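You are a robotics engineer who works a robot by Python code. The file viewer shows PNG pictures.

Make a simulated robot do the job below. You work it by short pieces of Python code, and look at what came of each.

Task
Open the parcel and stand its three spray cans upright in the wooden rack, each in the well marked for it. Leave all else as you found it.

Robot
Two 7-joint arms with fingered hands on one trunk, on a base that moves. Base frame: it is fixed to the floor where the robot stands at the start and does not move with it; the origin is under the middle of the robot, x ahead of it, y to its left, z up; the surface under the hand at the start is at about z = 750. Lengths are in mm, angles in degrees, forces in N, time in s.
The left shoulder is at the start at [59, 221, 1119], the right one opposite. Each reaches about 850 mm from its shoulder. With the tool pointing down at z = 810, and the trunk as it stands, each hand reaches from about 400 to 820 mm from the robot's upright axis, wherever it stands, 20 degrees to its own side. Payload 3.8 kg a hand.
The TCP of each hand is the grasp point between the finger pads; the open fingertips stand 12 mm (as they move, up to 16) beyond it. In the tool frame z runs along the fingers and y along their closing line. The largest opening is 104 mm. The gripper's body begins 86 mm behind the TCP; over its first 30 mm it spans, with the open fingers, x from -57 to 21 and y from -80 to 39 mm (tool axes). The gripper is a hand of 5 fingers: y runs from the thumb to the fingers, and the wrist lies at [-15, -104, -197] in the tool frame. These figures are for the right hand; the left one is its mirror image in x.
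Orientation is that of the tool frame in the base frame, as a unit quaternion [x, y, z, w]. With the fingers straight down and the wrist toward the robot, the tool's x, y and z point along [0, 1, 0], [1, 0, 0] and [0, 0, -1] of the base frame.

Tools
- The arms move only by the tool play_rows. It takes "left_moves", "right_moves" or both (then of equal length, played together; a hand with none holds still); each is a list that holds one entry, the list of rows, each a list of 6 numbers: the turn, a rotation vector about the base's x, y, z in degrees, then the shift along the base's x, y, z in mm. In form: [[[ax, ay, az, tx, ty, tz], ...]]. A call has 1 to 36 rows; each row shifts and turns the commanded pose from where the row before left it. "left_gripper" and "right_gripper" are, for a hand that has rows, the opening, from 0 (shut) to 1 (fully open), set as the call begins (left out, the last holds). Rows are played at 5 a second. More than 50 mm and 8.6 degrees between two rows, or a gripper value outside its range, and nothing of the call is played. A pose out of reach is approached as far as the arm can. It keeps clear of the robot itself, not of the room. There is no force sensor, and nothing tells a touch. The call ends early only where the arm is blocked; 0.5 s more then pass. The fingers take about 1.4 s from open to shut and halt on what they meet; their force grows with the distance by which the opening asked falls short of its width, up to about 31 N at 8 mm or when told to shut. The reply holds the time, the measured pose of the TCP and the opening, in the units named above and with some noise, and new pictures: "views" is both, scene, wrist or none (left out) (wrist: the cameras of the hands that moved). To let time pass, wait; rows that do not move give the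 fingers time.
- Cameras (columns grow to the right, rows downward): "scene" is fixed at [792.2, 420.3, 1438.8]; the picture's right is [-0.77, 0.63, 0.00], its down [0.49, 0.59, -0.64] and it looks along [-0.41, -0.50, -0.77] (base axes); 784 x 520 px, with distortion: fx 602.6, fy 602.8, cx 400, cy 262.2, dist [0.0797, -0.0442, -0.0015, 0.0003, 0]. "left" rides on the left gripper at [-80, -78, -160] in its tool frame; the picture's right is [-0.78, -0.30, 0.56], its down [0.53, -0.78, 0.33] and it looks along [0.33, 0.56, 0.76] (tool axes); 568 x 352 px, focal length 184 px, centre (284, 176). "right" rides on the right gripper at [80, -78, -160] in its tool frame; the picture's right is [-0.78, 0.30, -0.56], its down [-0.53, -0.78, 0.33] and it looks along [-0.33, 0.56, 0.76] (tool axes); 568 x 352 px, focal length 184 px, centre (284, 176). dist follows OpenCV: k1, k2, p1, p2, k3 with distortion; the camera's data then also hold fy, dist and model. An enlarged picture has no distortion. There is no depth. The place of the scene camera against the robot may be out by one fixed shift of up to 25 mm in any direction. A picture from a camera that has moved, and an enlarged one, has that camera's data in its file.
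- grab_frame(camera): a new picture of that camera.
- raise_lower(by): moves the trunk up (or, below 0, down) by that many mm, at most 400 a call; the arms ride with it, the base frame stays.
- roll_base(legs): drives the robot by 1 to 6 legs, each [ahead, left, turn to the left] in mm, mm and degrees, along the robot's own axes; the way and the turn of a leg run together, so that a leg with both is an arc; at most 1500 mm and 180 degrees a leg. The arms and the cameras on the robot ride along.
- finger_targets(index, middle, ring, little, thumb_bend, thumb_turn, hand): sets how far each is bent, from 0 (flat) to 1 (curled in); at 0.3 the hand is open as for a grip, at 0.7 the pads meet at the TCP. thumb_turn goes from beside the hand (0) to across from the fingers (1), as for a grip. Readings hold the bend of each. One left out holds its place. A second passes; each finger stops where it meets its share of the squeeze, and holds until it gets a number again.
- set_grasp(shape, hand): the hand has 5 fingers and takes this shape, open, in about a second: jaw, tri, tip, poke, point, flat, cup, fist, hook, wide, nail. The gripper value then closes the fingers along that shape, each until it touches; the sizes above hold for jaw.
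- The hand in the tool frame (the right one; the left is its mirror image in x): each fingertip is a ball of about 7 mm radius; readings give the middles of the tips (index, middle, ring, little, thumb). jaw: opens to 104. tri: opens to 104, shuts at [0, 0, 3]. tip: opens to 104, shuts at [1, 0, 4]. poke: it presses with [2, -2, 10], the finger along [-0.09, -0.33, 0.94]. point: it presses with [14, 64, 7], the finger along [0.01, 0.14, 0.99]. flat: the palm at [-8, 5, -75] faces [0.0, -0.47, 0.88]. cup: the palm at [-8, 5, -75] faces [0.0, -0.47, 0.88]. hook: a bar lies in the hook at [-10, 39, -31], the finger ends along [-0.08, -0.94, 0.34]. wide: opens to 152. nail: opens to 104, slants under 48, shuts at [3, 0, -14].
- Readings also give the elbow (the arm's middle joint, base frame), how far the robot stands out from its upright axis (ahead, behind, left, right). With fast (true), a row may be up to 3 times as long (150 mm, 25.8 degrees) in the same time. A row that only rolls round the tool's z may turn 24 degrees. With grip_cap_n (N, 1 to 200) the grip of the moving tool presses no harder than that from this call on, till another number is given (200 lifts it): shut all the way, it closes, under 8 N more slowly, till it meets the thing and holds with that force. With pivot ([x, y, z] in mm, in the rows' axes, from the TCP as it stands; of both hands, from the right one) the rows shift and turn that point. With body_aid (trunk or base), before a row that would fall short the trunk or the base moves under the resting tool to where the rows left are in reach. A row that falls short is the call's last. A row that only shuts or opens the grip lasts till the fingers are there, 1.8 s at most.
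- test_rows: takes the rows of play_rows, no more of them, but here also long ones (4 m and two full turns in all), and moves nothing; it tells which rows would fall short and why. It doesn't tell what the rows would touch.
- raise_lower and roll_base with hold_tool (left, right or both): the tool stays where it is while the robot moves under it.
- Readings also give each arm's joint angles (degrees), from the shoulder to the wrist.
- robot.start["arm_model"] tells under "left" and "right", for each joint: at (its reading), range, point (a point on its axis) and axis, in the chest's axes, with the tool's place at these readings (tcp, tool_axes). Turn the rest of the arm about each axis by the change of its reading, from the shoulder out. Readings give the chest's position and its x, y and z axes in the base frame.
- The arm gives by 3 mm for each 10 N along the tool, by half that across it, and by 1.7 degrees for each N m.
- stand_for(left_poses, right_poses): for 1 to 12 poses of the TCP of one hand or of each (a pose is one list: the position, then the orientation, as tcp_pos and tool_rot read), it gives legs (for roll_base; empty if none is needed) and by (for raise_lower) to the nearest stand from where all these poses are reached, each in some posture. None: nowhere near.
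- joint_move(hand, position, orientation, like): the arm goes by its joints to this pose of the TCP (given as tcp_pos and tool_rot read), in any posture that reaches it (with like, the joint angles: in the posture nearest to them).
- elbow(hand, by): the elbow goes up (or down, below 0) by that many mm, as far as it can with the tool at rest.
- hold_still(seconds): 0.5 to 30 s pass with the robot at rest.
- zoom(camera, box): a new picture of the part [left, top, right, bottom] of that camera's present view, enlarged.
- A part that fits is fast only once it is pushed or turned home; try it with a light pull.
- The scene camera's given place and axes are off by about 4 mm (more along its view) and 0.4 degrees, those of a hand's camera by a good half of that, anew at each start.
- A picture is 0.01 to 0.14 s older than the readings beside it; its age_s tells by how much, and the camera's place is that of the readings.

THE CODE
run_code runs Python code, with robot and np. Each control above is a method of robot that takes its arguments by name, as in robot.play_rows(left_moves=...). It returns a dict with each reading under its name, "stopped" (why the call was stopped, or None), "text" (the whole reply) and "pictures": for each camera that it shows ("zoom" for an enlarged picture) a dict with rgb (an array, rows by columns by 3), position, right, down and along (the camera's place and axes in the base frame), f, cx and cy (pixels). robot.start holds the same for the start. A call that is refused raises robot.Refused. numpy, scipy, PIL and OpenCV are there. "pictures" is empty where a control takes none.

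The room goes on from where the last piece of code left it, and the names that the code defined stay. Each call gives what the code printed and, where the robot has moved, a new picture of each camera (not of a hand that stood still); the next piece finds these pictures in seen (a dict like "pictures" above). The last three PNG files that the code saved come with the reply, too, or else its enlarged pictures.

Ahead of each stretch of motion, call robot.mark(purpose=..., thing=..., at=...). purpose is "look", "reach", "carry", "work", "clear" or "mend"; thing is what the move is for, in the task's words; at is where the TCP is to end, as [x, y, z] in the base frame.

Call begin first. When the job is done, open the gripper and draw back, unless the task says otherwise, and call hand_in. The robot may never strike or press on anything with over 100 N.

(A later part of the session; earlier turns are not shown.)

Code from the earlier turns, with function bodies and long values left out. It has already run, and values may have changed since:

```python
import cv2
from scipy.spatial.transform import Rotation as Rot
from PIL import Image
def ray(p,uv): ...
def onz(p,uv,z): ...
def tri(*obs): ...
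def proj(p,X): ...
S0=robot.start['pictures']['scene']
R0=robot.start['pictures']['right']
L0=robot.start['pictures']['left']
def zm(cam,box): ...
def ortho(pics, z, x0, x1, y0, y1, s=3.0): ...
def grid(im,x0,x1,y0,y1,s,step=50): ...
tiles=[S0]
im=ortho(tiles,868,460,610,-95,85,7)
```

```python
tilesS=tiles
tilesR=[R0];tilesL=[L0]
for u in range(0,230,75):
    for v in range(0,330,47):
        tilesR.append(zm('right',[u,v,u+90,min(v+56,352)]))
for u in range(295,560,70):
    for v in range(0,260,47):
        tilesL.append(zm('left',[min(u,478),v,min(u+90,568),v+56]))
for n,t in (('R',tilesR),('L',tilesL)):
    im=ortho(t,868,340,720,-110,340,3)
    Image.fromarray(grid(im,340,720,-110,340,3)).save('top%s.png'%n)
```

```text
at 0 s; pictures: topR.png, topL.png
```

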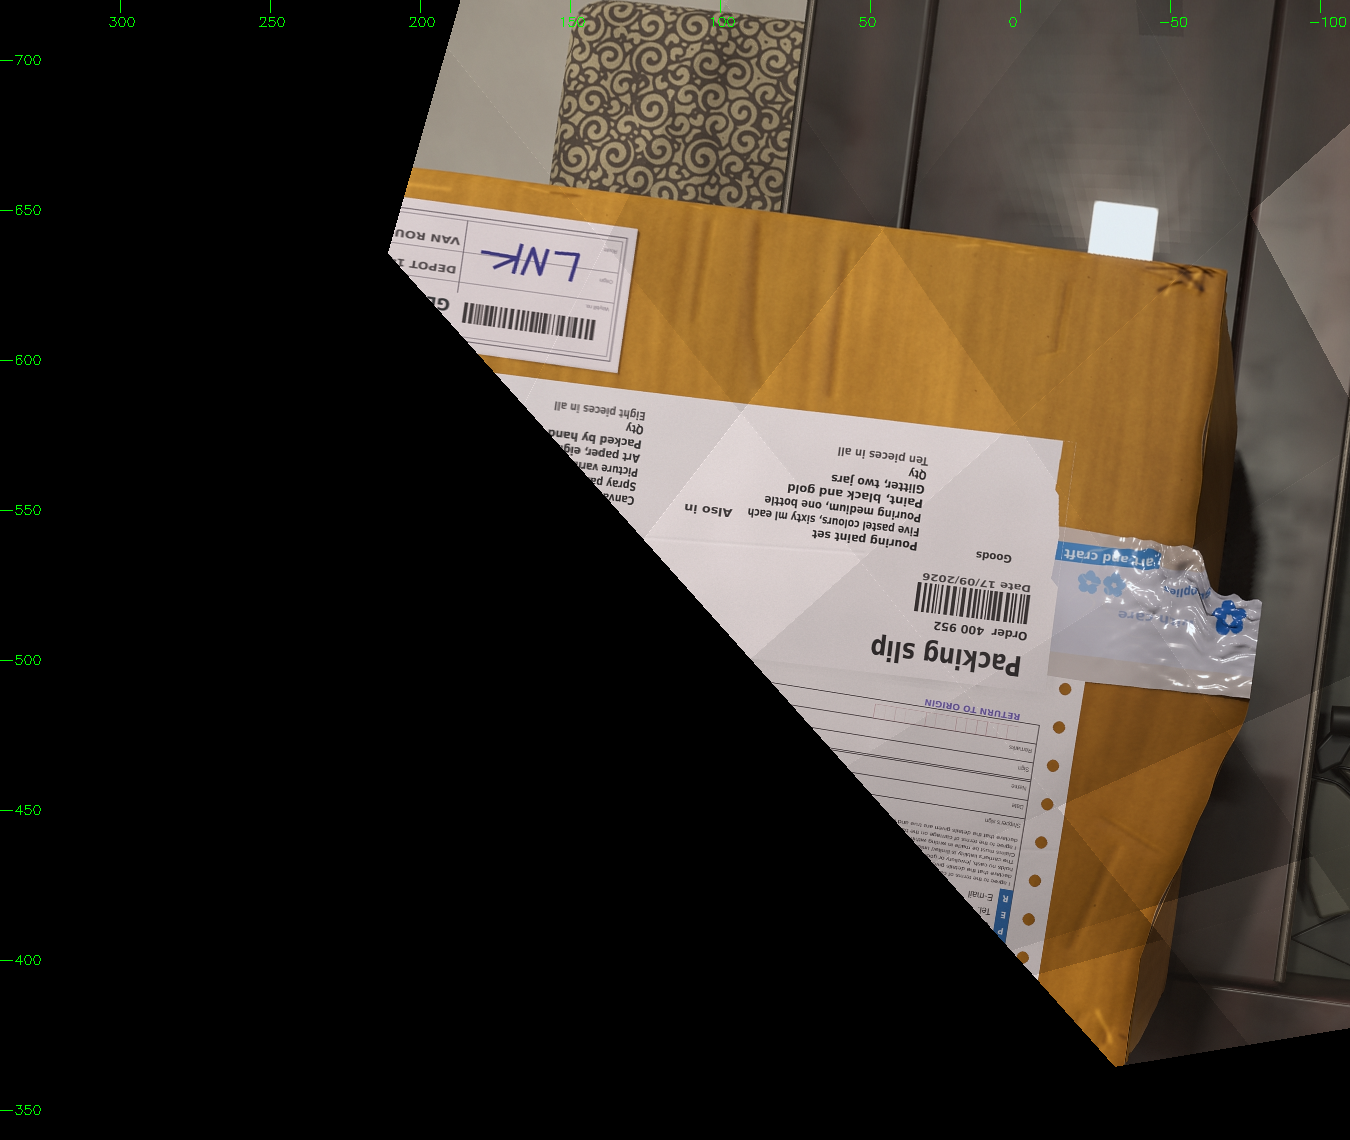

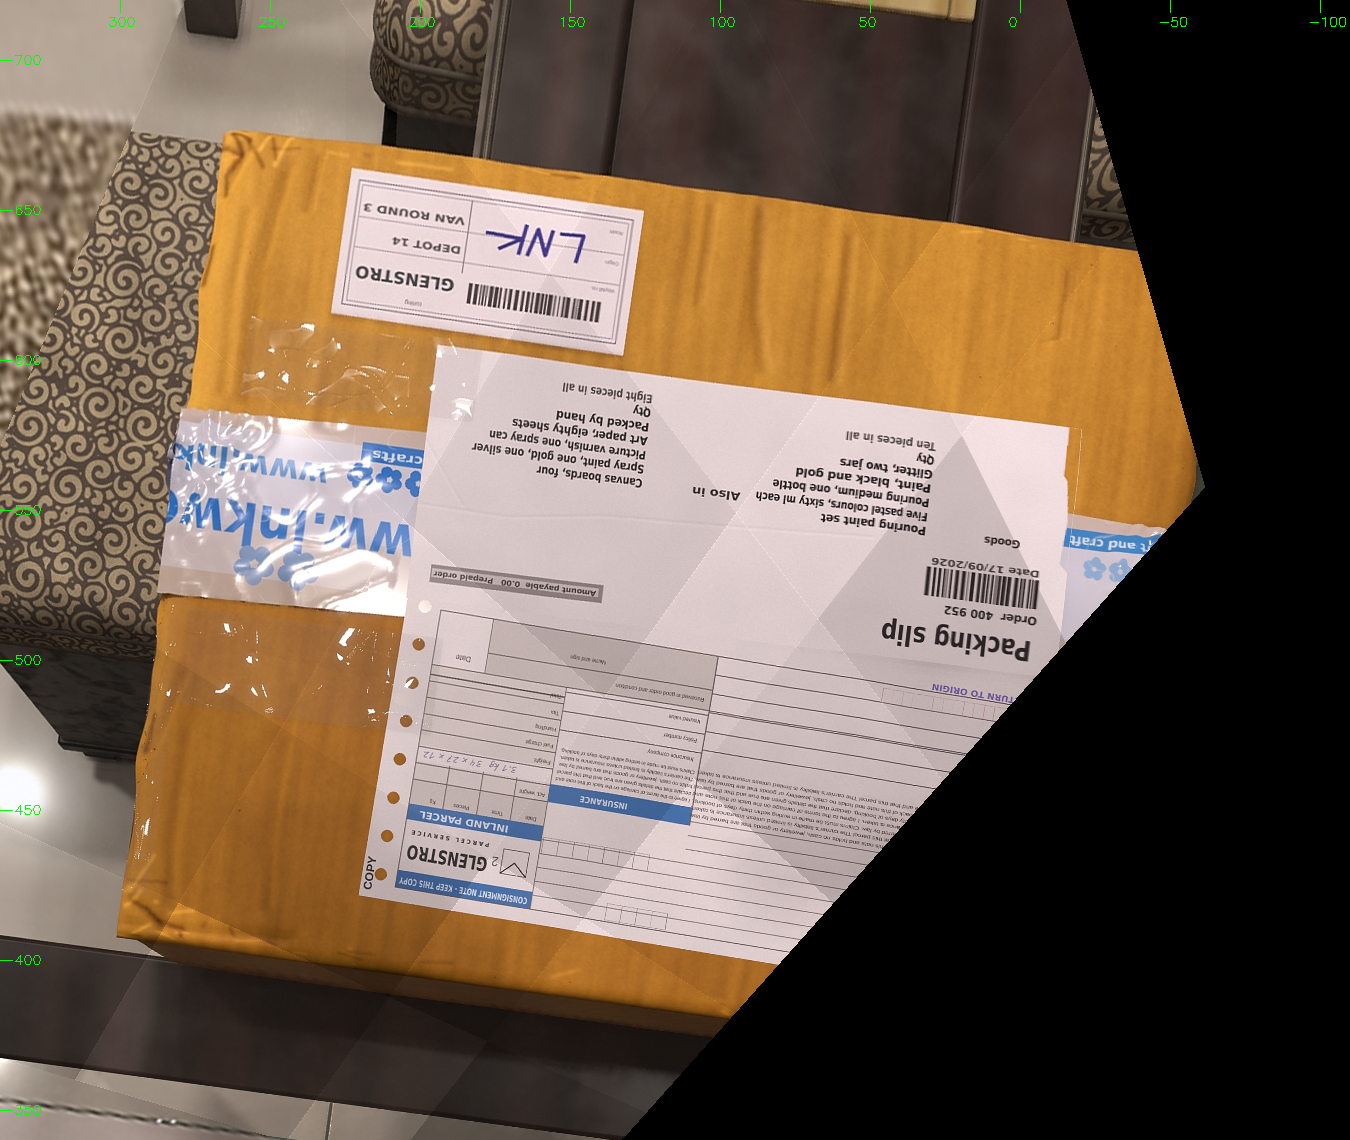

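```python
oS=ortho(tilesS,868,340,720,-110,340,3);oR=ortho(tilesR,868,340,720,-110,340,3);oL=ortho(tilesL,868,340,720,-110,340,3)
def o2w(pt): return np.array([720-pt[1]/3,340-pt[0]/3,868.])
gS,gR,gL=[cv2.cvtColor(o,cv2.COLOR_RGB2GRAY).astype(np.float32) for o in (oS,oR,oL)]
def match(ga,gb,pt,h=24,sr=60):
    u,v=int(pt[0]),int(pt[1])
    if u-h-sr<0 or v-h-sr<0 or u+h+sr>=ga.shape[1] or v+h+sr>=ga.shape[0]: return None
    T=ga[v-h:v+h+1,u-h:u+h+1];W=gb[v-h-sr:v+h+sr+1,u-h-sr:u+h+sr+1]
    r=cv2.matchTemplate(W,T,cv2.TM_CCOEFF_NORMED);_,mx,_,loc=cv2.minMaxLoc(r)
    if mx<0.72: return None
    return (u+loc[0]-sr,v+loc[1]-sr)
pts=cv2.goodFeaturesToTrack(gS,300,0.01,35,blockSize=9)[:,0].astype(int)
def tri3(obs):
    A=np.zeros((3,3));b=np.zeros(3);rs=[]
    for o,P in obs:
        d=P-o;d/=np.linalg.norm(d);M=np.eye(3)-np.outer(d,d);A+=M;b+=M@o;rs.append((o,M))
    X=np.linalg.solve(A,b);return X,[M@(X-o) for o,M in rs]
rows=[]
for pt in pts:
    a=match(gS,gR,pt);b=match(gS,gL,pt)
    rows.append((pt,a,b))
np.set_printoptions(precision=1,suppress=True,linewidth=200)
for pt,a,b in rows:
    if a and b:
        X,rs=tri3([(R0['position'],o2w(a)),(L0['position'],o2w(b))])
        o=S0['position'];d=o2w(pt)-o;d/=np.linalg.norm(d);e=(np.eye(3)-np.outer(d,d))@(X-o)
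        print(X,np.linalg.norm(rs[0]).round(1),e)
print('SR')
for pt,a,b in sorted(rows,key=lambda r:r[0][1]):
    if a and not b:
        X,rs=tri3([(R0['position'],o2w(a)),(S0['position'],o2w(pt))]);print(X,np.linalg.norm(rs[0]).round(1),end=' | ')
print('\nSL')
for pt,a,b in sorted(rows,key=lambda r:r[0][1]):
    if b and not a:
        X,rs=tri3([(L0['position'],o2w(b)),(S0['position'],o2w(pt))]);print(X,np.linalg.norm(rs[0]).round(1),end=' | ')
```

```text
[557.9  32.9 870.9] 1.9 [-3.4  2.6 -0.4]
[541.7  52.9 871.3] 2.0 [-2.8  2.2 -0.2]
[555.8  52.6 871.2] 1.8 [-3.3  2.3 -0.2]
[512.3  24.  871.6] 2.1 [-2.2  2.8 -0.9]
[574.3 136.8 871.3] 2.2 [-3.5  0.1  1.3]
[553.8  75.9 871.2] 2.2 [-3.1  1.7  0.2]
[539.   36.4 871.2] 1.9 [-3.   2.5 -0.4]
[535.    4.1 870.8] 1.8 [-2.7  3.2 -1.1]
[509.3  -1.  871.2] 2.0 [-2.3  3.3 -1.3]
[551.6 103.9 871.3] 2.0 [-2.8  1.   0.6]
[550.7  88.  871.2] 2.0 [-2.9  1.4  0.4]
[525.1  -2.2 870.9] 1.8 [-2.5  3.3 -1.3]
[526.8  17.2 871.2] 1.9 [-2.5  2.9 -0.9]
[500.7   7.5 871.6] 1.9 [-2.1  3.  -1.1]
[501.5  42.  872. ] 2.2 [-1.9  2.5 -0.7]
[528.9  30.1 871.3] 2.1 [-2.7  2.9 -0.8]
[499.1  19.9 871.9] 2.0 [-2.1  2.8 -0.9]
[569.1  45.5 870.9] 1.9 [-3.7  2.4 -0.2]
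[581.9 125.6 871.2] 2.2 [-3.8  0.3  1.2]
[635.2 147.  871.1] 2.2 [-6.1 -0.5  1.9]
[584.5 141.7 871.3] 2.2 [-3.9 -0.2  1.5]
[570.5  57.4 871. ] 2.0 [-3.6  2.1  0. ]
[614.5 146.2 870.8] 2.2 [-4.8 -0.3  1.6]
[616.2 160.7 870.9] 2.3 [-5.2 -0.7  1.9]
[634.3 167.3 871. ] 2.2 [-5.9 -1.1  2.1]
[515.6   9.9 871.2] 2.0 [-2.2  3.  -1.2]
[601.7 137.  870.7] 2.2 [-4.4  0.   1.4]
[640.6 131.6 870.9] 2.2 [-6.1  0.2  1.5]
[535.5 -17.3 870.2] 1.7 [-3.1  3.6 -1.4]
[646.5 182.5 871.2] 2.2 [-6.4 -1.8  2.3]
[619.1 135.8 871. ] 2.2 [-5.3 -0.2  1.7]
[573.1 -12.7 870.3] 1.6 [-4.2  3.6 -1.2]
[660.9 -35.6 851.4] 3.5 [ 9.7 -2.5 -0.4]
[486.3  58.3 869.9] 2.5 [-1.2  9.6 -5.7]
[554.  -58.2 869.3] 6.4 [ 0.2  2.5 -2.2]
[558.3 -11.1 870.7] 1.9 [-3.6  3.6 -1.3]
[645.9 169.7 871. ] 2.3 [-6.3 -1.1  2. ]
[560.8 -62.1 866.1] 0.8 [-3.8  3.7 -1.7]
SR
[548.8  41.3 870.2] 2.6 | [528.5 -74.3 854.5] 5.3 | [512.3 -71.6 872.5] 3.0 | [493.9 -24.7 872.6] 2.6 | [485.3  19.2 871.8] 1.9 | [483.    7.5 872.1] 2.0 | [480.1 -16.  872.8] 2.1 | [473.1  -6.7 872.6] 2.0 | [461.4  -3.1 875.9] 4.0 | [441.6  -9.7 872.6] 1.5 | [430.3   0.9 872.7] 1.3 | [411.2  -3.1 875.7] 4.8 | 
SL
[690.7 270.7 869.1] 7.3 | [669.4 103.7 855.6] 6.4 | [666.   68.3 851. ] 0.2 | [665.6  21.9 851.4] 1.0 | [664.5  64.  854.6] 5.3 | [663.9  56.8 857. ] 8.8 | [663.4 223.  867.3] 1.4 | [650.1 213.9 867.6] 1.3 | [648.4 201.7 867.7] 1.1 | [639.9 271.9 865.2] 2.4 | [638.2 222.1 867.8] 1.5 | [637.  191.9 867.8] 1.0 | [637.1 208.1 868. ] 1.2 | [627.2 215.7 868.2] 1.4 | [625.8 199.1 868. ] 1.2 | [618.7 226.5 868.3] 1.6 | [617.9 177.  868.5] 0.9 | [616.2 209.8 868.1] 1.5 | [613.2 189.3 868.5] 0.9 | [601.4 194.6 869.1] 0.8 | [579.5 150.4 870.3] 0.3 | [576.7 167.  870.8] 0.6 | [568.8 182.  870.7] 0.8 | [566.6 213.7 869.8] 1.3 | [565.2 201.6 870. ] 1.1 | [562.  128.1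 870.4] 0.1 | [561.1 158.5 870.7] 0.4 | [560.6  62.6 870.6] 0.8 | [559.5 143.1 870.7] 0.2 | [554.6 210.4 869.9] 1.3 | [552.1 276.3 870.5] 2.4 | [548.7 253.  870. ] 1.9 | [546.1  65.5 871. ] 0.8 | [543.8 220.8 865.1] 8.3 | [541.9 267.5 870.1] 2.2 | [534.7 211.6 870.6] 1.3 | [525.7 192.3 872.2] 1.0 | [524.4 179.7 872.3] 0.8 | [522.6 164.3 872.1] 0.5 | [521.7 153.  872.2] 0.3 | [507.8 288.7 849.4] 2.4 | [517.7 142.1 872.3] 0.3 | [510.1 178.  872.1] 0.7 | [503.6 201.6 872.9] 1.3 | [498.4 101.7 872.5] 0.4 | [500.7 215.5 876.4] 2.2 | [492.1 198.2 873.1] 1.1 | [488.6 128.9 873.4] 0.5 | [488.5 122.7 875.5] 4.1 | [483.3  30.7 872.1] 1.0 | [469.  291.4 869.2] 3.2 | [469.6 201.7 873.9] 1.2 | [463.  158.5 873.8] 0.5 | [457.1 149.2 874.3] 0.2 | [454.8 126.1 874.4] 0.1 | [452.7 210.3 874.4] 1.4 | [451.1 159.  874.3] 0.5 | [450.7 112.7 874.1] 0.3 | [450.1 137.9 874.8] 0.1 | [446.1 200.  874.9] 1.4 | [444.  174.1 875. ] 0.8 | [443.7 185.6 874.9] 0.9 | [450.3 291.  889.8] 0.1 | [439.9 212.7 874.8] 1.4 | [439.2 162.8 875.2] 0.5 | [432.4 188.8 875.3] 1.1 | [432.1 200.5 875.2] 1.2 | [423.8 219.8 875.2] 1.7 | [417.2 181.6 869.4] 9.8 | [420.1 180.2 875.6] 1.0 | [418.5 168.9 876.2] 0.8 | [411.9 132.3 876.2] 0.1 | [406.3  84.8 878.8] 8.2 | [393.5 223.  865.6] 10.0 | [378.7 273.3 859.7] 8.7 | [379.9 147.4 866. ] 2.2 | [381.6 116.3 873.5] 2.3 |
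at 0 s; pictures: none, as the robot has not moved
```

```python
def big(p,name,k=2,gamma=0.7):
    a=(255*(p['rgb']/255.)**gamma).astype(np.uint8)
    Image.fromarray(cv2.resize(a,None,fx=k,fy=k,interpolation=cv2.INTER_CUBIC)).save(name)
big(zm('right',[145,130,235,210]),'a.png')
big(zm('right',[100,200,190,270]),'b.png')
big(zm('right',[0,260,130,352]),'c.png')
```

```text
at 0 s; pictures: a.png, b.png, c.png
```

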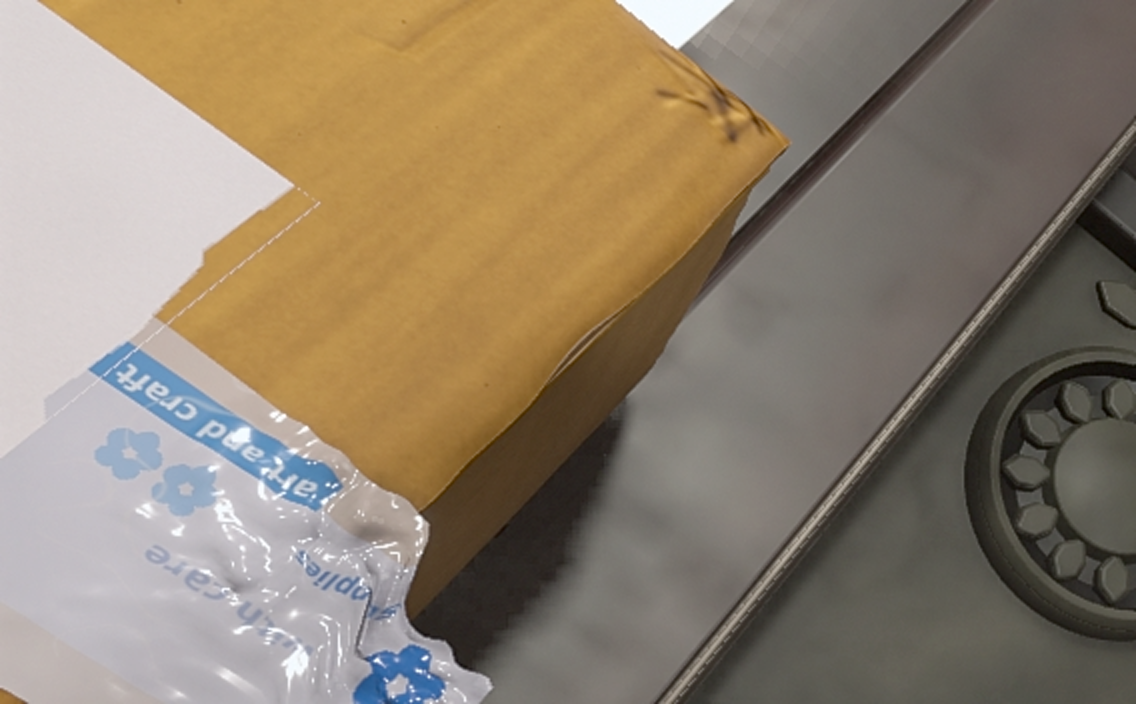

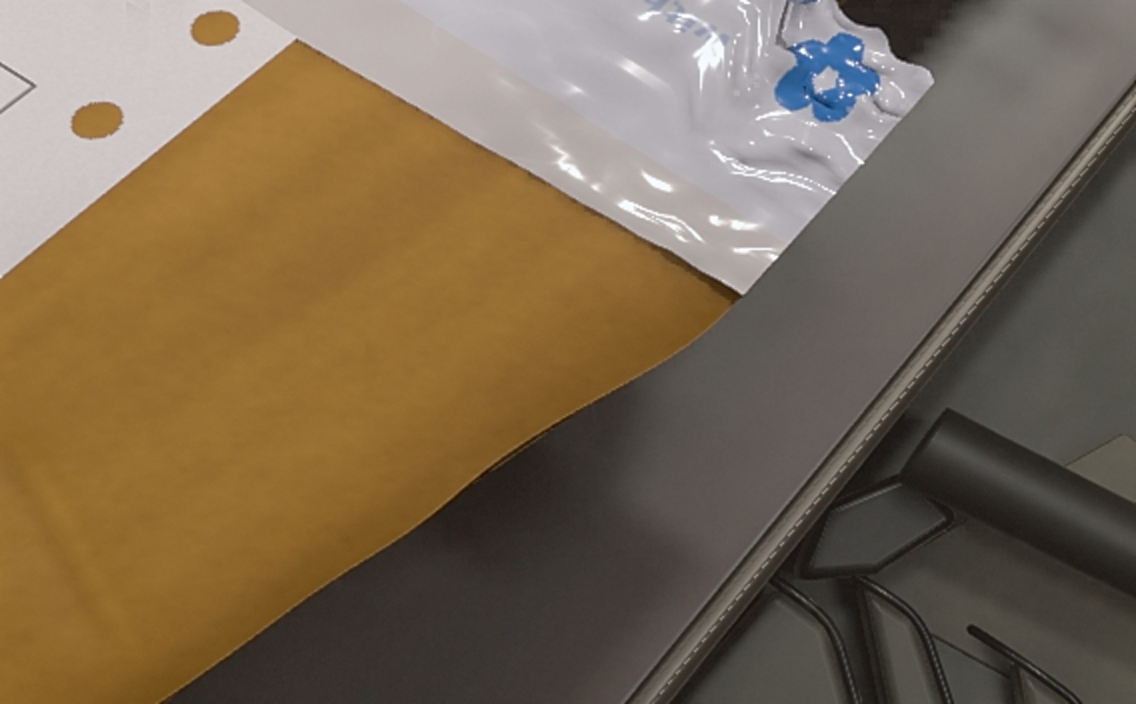

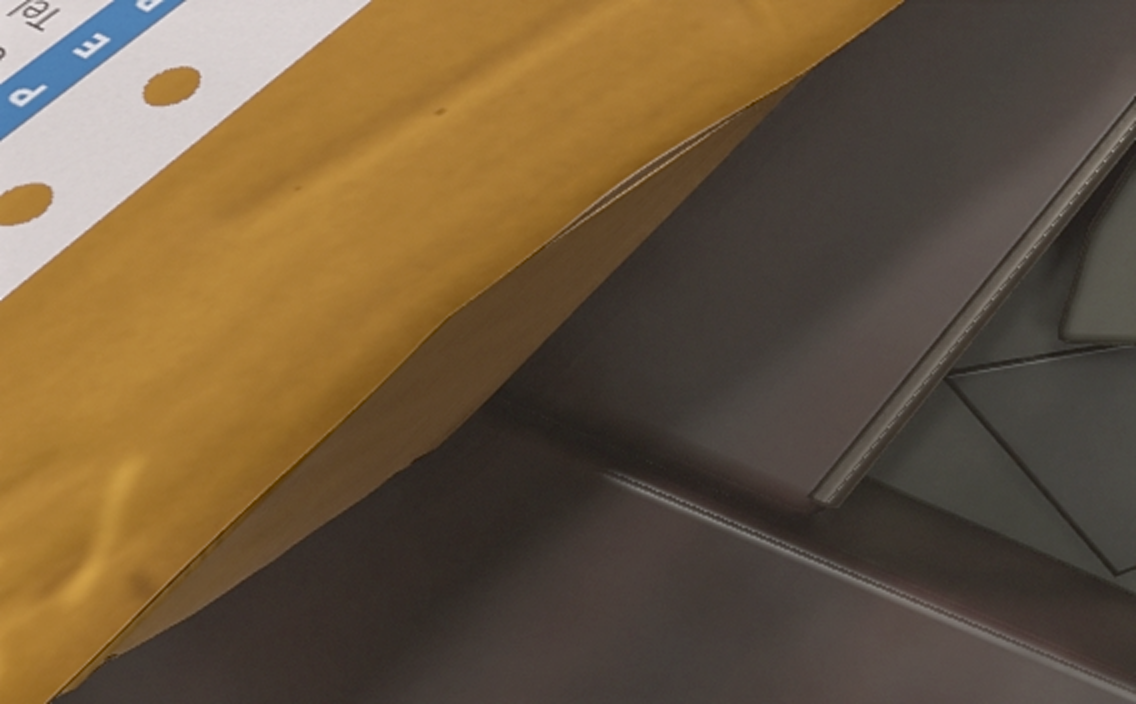

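```python
def plane_img(pics,O,U,V,w,h,s=3.0):
    us=np.arange(0,w,1/s);vs=np.arange(0,h,1/s)
    Vv,Uu=np.meshgrid(vs,us,indexing='ij')
    P=np.array(O)+Uu.reshape(-1,1)*np.array(U)+Vv.reshape(-1,1)*np.array(V)
    out=np.zeros(Uu.shape+(3,),np.uint8)
    for p in pics:
        uv=proj(p,P).reshape(Uu.shape+(2,)).astype(np.float32)
        hh,ww=p['rgb'].shape[:2]
        m=(uv[...,0]>=1)&(uv[...,0]<ww-2)&(uv[...,1]>=1)&(uv[...,1]<hh-2)&(((P-p['position'])@p['along']).reshape(Uu.shape)>0)
        im=cv2.remap(np.ascontiguousarray(p['rgb']),uv[...,0],uv[...,1],cv2.INTER_CUBIC)
        out[m]=im[m]
    return out
def gam(a,g=0.65): return (255*(a/255.)**g).astype(np.uint8)
FL=np.array([681,270,871.]);FR=np.array([637,-70,871.]);NL=np.array([405,302,871.]);NR=np.array([363,-36,871.])
u=(FR-FL)/np.linalg.norm(FR-FL)
Image.fromarray(gam(plane_img(tilesS,FL-u*20+[0,0,20],u,[0,0,-1],380,160))).save('a.png')
u2=(NL-FL)/np.linalg.norm(NL-FL)
Image.fromarray(gam(plane_img(tilesS,FL-u2*20+[0,0,20],u2,[0,0,-1],320,160,4))).save('b.png')
Image.fromarray(gam(plane_img(tilesL,NL-u*20+[0,0,20],u,[0,0,-1],380,160))).save('c.png')
```

```text
at 0 s; pictures: a.png, b.png, c.png
```

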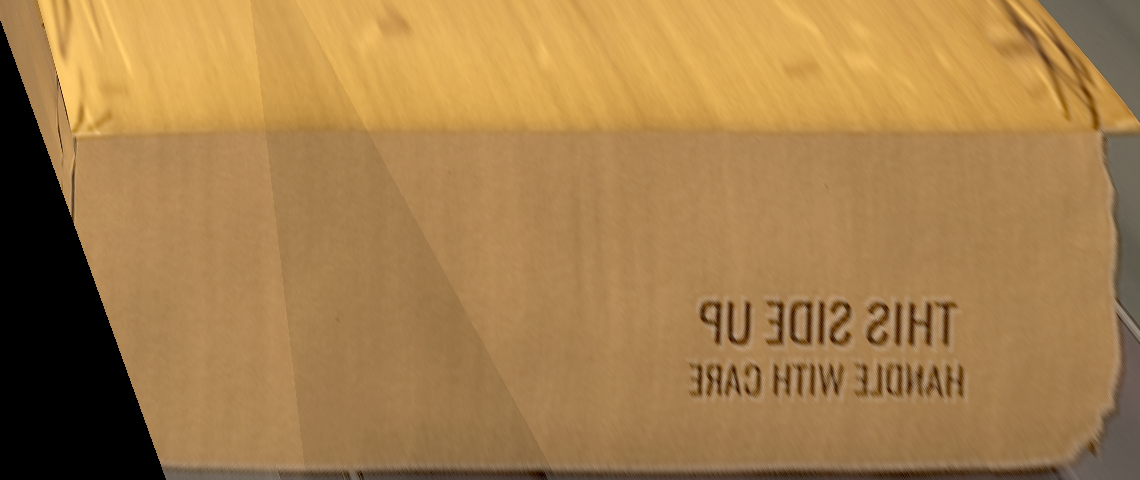

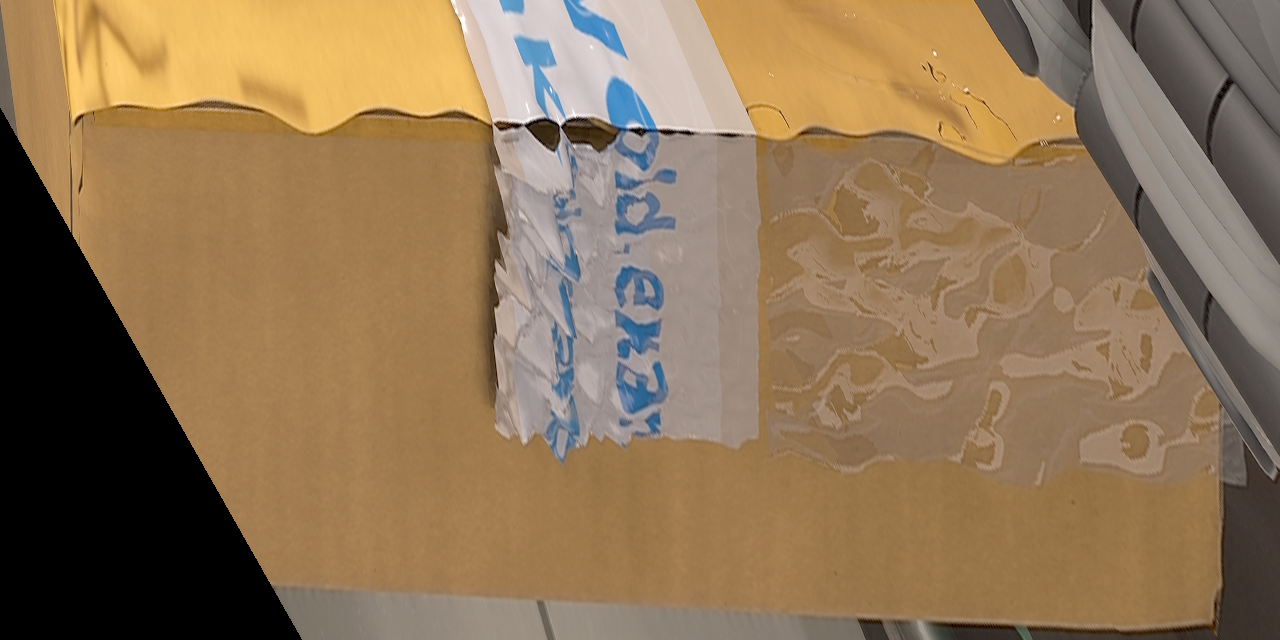

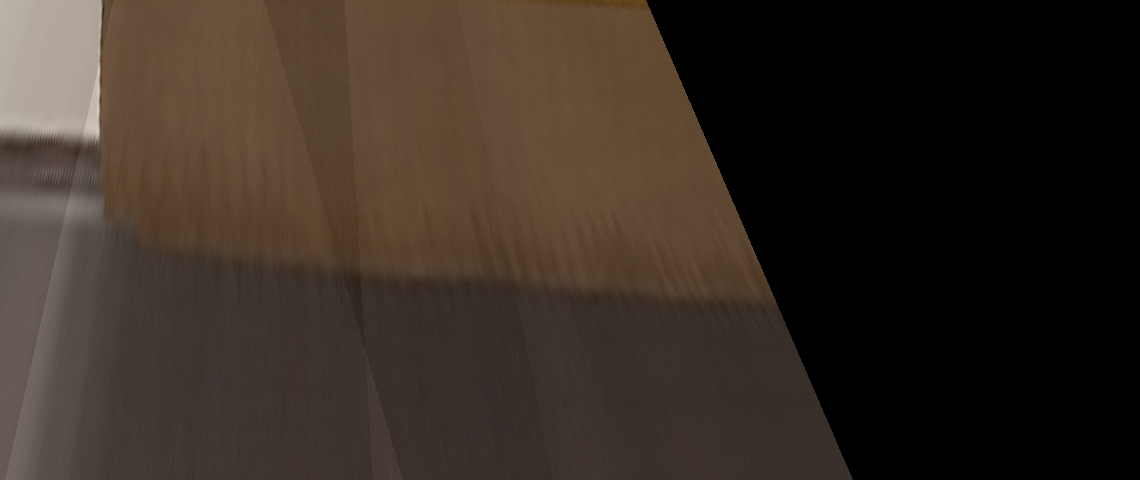

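```python
ZK=zm('scene',[255,55,405,185])
big(ZK,'a.png',2,0.9)
ZK2=zm('right',[170,310,260,352])
big(ZK2,'b.png',2,0.8)
print({k:v for k,v in ZK.items() if k!='rgb'},ZK['rgb'].shape)
```

```text
{'position': array([ 792.2,  420.3, 1438.8]), 'right': array([-0.8,  0.6,  0. ]), 'down': array([ 0.5,  0.6, -0.6]), 'along': array([-0.4, -0.5, -0.8]), 'f': 2442.9, 'cx': 674.0, 'cy': 831.2, 'age_s': 0.125} (521, 784, 3)
at 0 s; pictures: a.png, b.png
```

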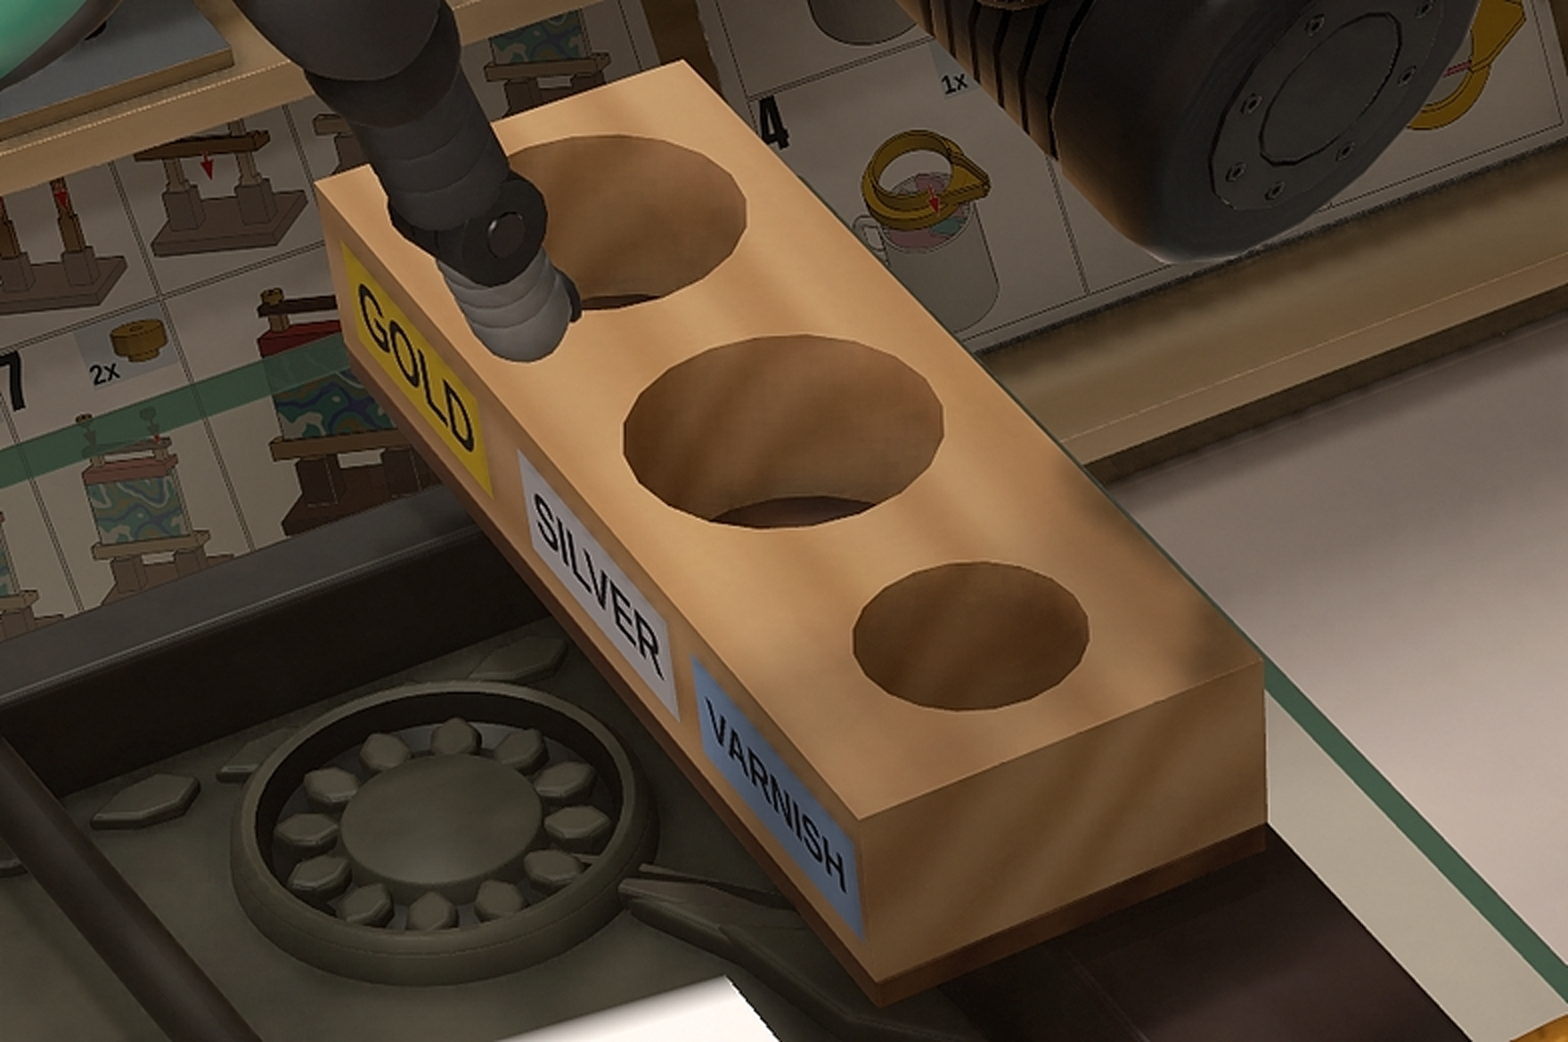

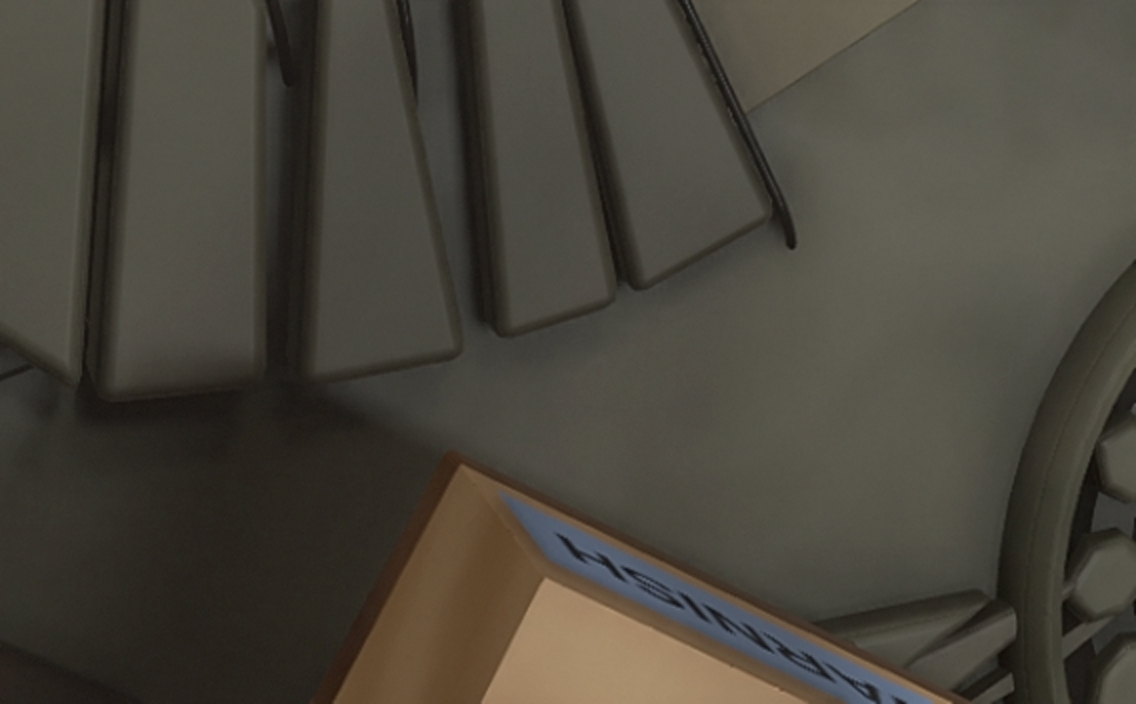

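```python
h=lambda p:(p[0]/2,p[1]/2)
print('top corner',tri((ZK,h((860,820))),(ZK2,h((543,577)))))
print('bottom corner',tri((ZK,h((880,1007))),(ZK2,h((452,451)))))
zt=812
for n,p in dict(c1=(860,820),c2=(1263,660),c3=(683,60),c4=(315,182)).items(): print(n,onz(ZK,h(p),zt))
for n,p in dict(b1=(880,1007),b2=(1266,848)).items(): print(n,onz(ZK,h(p),750))
def circ(P):
    P=np.array(P);A=np.c_[2*P[:,0],2*P[:,1],np.ones(len(P))];b=(P[:,:2]**2).sum(1)
    s=np.linalg.lstsq(A,b,rcond=None)[0];return s[:2],2*np.sqrt(s[2]+s[0]**2+s[1]**2)
W={'varnish':[(853,637),(1089,632),(975,561),(965,711),(880,590),(1060,680)],'silver':[(623,440),(944,420),(800,334),(770,529),(665,370),(900,492)],'gold':[(747,215),(610,134),(590,310),(512,155),(705,160),(712,270)]}
for n,ps in W.items(): print(n,circ([onz(ZK,h(p),zt) for p in ps]))
# table edge
for p in [(1266,660),(1560,975)]: print(onz(ZK,h(p),750))
for p in [(0,188),(190,125),(640,418),(735,505)]: print('edge',onz(S0,p,750))
```

```text
top corner (array([ 388.5, -223. ,  801.2]), [2.3, 2.3])
bottom corner (array([ 387.3, -225. ,  749.1]), [2.0, 2.0])
c1 [ 397.2 -213.6  812. ]
c2 [ 305.3 -202.2  812. ]
c3 [ 272.6 -457.5  812. ]
c4 [ 364.4 -468.9  812. ]
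b1 [ 389.4 -225.4  750. ]
b2 [ 296.2 -213.8  750. ]
varnish (array([ 346.2, -246.2]), np.float64(48.01176371108889))
silver (array([ 335.9, -327. ]), np.float64(68.25338306121901))
gold (array([ 324.5, -416.6]), np.float64(67.27192557387943))
[ 256.6 -263.3  750. ]
[ 273.9 -143.6  750. ]
edge [ 828.3 -556.3  750. ]
edge [ 516.2 -519.2  750. ]
edge [357.6 347.9 750. ]
edge [362.7 473.6 750. ]
at 0 s; pictures: none, as the robot has not moved
```

```python
from scipy.spatial.transform import Slerp
from scipy.interpolate import CubicSpline, PchipInterpolator
state=dict(robot.start)
def upd(r):
    global state
    for k,v in r.items():
        if k not in('pictures','text'): state[k]=v
    return r
def pose(hand): return np.array(state[hand+'_tcp_pos'],float),Rot.from_quat(state[hand+'_tool_rot'])
def Rzx(z,x):
    z=np.array(z,float);z/=np.linalg.norm(z);x=np.array(x,float);x=x-z*(x@z);x/=np.linalg.norm(x)
    return Rot.from_matrix(np.c_[x,np.cross(z,x),z])
def dirv(yaw,pitch):
    y,p=np.radians([yaw,pitch]);return np.array([np.cos(y)*np.cos(p),np.sin(y)*np.cos(p),-np.sin(p)])
def path(start,wps,step=40,ang=7.5,n=None,ease=True):
    """smooth path through waypoints [(p,R),...]; returns list of poses (without the start)"""
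    P=[np.array(start[0],float)]+[np.array(w[0],float) for w in wps];Rs=[start[1]]+[w[1] for w in wps]
    s=[0]
    for i in range(1,len(P)):
        s.append(s[-1]+max(np.linalg.norm(P[i]-P[i-1])/step,np.degrees((Rs[i]*Rs[i-1].inv()).magnitude())/ang,1e-3))
    s=np.array(s);f=PchipInterpolator(s,np.array(P),axis=0) if len(P)>2 else (lambda t:P[0]+(P[1]-P[0])*t/s[-1])
    sl=Slerp(s,Rot.concatenate(Rs))
    N=n or int(np.ceil(s[-1]+(1 if ease else 0)))
    while True:
        w=np.ones(N)
        if ease and N>=3: w[0]=0.55;w[-1]=0.45
        ts=np.minimum(np.cumsum(w)/w.sum()*s[-1],s[-1])
        out=[(np.array(f(t)),sl(t)) for t in ts]
        rw=np.array(torows(start,out))
        if n or (np.linalg.norm(rw[:,:3],axis=1).max()<8.4 and np.linalg.norm(rw[:,3:],axis=1).max()<49): return out
        N+=1
def torows(start,poses):
    rows=[];p,R=start
    for q,Q in poses:
        rows.append([float(v) for v in np.r_[(Q*R.inv()).as_rotvec(degrees=True),q-p]]);p,R=q,Q
    return rows
def show(r,hands=('left','right')):
    print('t',r.get('t'),'stopped',r.get('stopped'))
    for hd in hands:
        print(hd,r[hd+'_tcp_pos'],r[hd+'_tool_rot'],'open',r[hd+'_opening'],'q',r[hd+'_joint angles'],'elbow',r[hd+'_elbow'])
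cmd={'left':pose('left'),'right':pose('right')}
def play(right=None,left=None,rg=None,lg=None,**kw):
    a={}
    if right is not None: a['right_moves']=[torows(cmd['right'],right)]
    if left is not None: a['left_moves']=[torows(cmd['left'],left)]
    if rg is not None:a['right_gripper']=rg
    if lg is not None:a['left_gripper']=lg
    r=upd(robot.play_rows(**a,**kw))
    for hd,ps in(('right',right),('left',left)):
        if ps is not None:
            cmd[hd]=ps[-1] if not r['stopped'] else pose(hd)
            p,R=pose(hd);print(hd,'err',(p-ps[-1][0]).round(1),round(np.degrees((R*ps[-1][1].inv()).magnitude()),2))
    show(r,[hd for hd,ps in(('right',right),('left',left)) if ps is not None])
    if r['stopped']: print(r['text'])
    return r
def test(right=None,left=None):
    a={}
    if right is not None: a['right_moves']=[torows(cmd['right'],right)]
    if left is not None: a['left_moves']=[torows(cmd['left'],left)]
    r=robot.test_rows(**a);print(r['text']);return r
# arm model
AM=robot.start['arm_model']
def chest():
    return np.array(state['chest position']),np.array(state['chest axes']).T
def fk(hand,q,ch=None):
    m=AM[hand];c,C=ch or chest()
    R=np.eye(3);t=np.zeros(3);pts=[]
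    for i in range(7):
        p=np.array(m['point'][i]);a=np.array(m['axis'][i])
        pts.append(R@p+t)
        Q=Rot.from_rotvec(a/np.linalg.norm(a)*np.radians(q[i]-m['at'][i])).as_matrix()
        t=R@(p-Q@p)+t;R=R@Q
    return c+C@(R@np.array(m['tcp'])+t),Rot.from_matrix(C@R@np.array(m['tool_axes']).T),np.array([c+C@p for p in pts])
print(fk('right',state['right_joint angles'])[0],fk('right',state['right_joint angles'])[2])
Rl=Rzx(dirv(65,20),[0,0,1])
pre=(np.array([490,-135,872.]),Rl)
ps=path(cmd['right'],[pre]);print(len(ps))
r=test(right=ps+[(np.array([500,-68,848.]),Rl),(np.array([505,-30,950.]),Rl),(np.array([520,100,1100.]),Rl),(np.array([530,285,1150.]),Rl),(np.array([530,380,1120.]),Rl)])
print(r.keys())
```

```text
[ 535.3 -161.9  985.5] [[  59.3 -152.8 1118.6]
 [  59.3 -221.8 1118.6]
 [ 114.  -239.7 1052.5]
 [ 264.6 -274.5  915.5]
 [ 335.9 -244.8  992.5]
 [ 430.7 -177.  1182.6]
 [ 463.9 -177.  1138.7]]
11
right hand would fall short: row 16 (row 16: joint 2 at its end (1 is at the shoulder); short by 7.0 mm and 0.0 degrees; no clear posture reaches the last pose from here; it does with the base 71.0 mm ahead and 71.0 to the left; it does with the tool turned by [2.0, 5.0, 14.0] degrees about the base axes; with body_aid the robot looks for a place from which the rows are in reach)
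right fingertips at the last pose, as now bent (base frame): [[584.0, 359.0, 1125.0], [583.0, 354.0, 1108.0], [579.0, 345.0, 1094.0], [567.0, 325.0, 1086.0], [477.0, 405.0, 1119.0]]
dict_keys(['stopped', 'text', 'right hand would fall short', 'right fingertips at the last pose, as now bent (base frame)', 'pictures'])
at 0 s; pictures: scene
```

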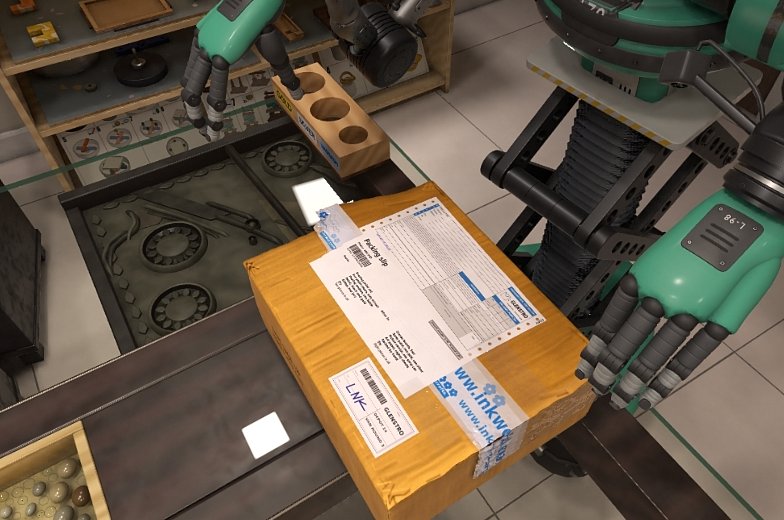

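```python
robot.mark(purpose='reach',thing='lip of the parcel lid',at=[500,-68,848])
pre=(np.array([487,-125,858.]),Rl)
r=play(right=path(cmd['right'],[pre]),rg=0.1)
print(r['right_fingertips'])
```

```text
right err [-0.4 -2.9 -0.6] 0.29
t 2.8 stopped None
right [486.6, -127.9, 857.4] [0.691, 0.442, 0.482, -0.308] open 8.7 q [-9.8, 13.3, 1.5, 127.6, 44.4, -38.2, 47.0] elbow [-10.2, -288.6, 843.4]
[[6.2, 12.6, 4.1], [-11.4, 12.5, 4.5], [-27.1, 12.7, 0.8], [-42.7, 14.3, -11.6], [-0.3, -12.4, 2.7]]
at 3 s; pictures: scene, right
```

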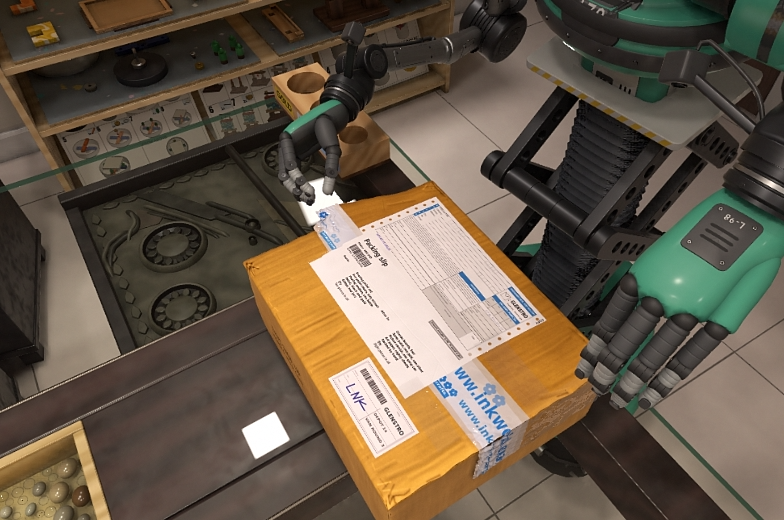

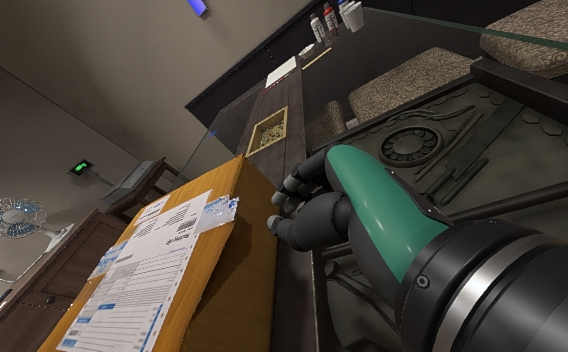

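```python
R1=seen['right'];print(R1['position'])
ZA=zm('right',[185,145,305,265]);big(ZA,'a.png',2,0.6)
ZB=zm('right',[195,180,265,240]);big(ZB,'b.png',2,0.6)
ZC=zm('right',[160,230,300,352]);big(ZC,'c.png',2,0.6)
```

```text
[ 364.2 -205.4  988.7]
at 3 s; pictures: a.png, b.png, c.png
```

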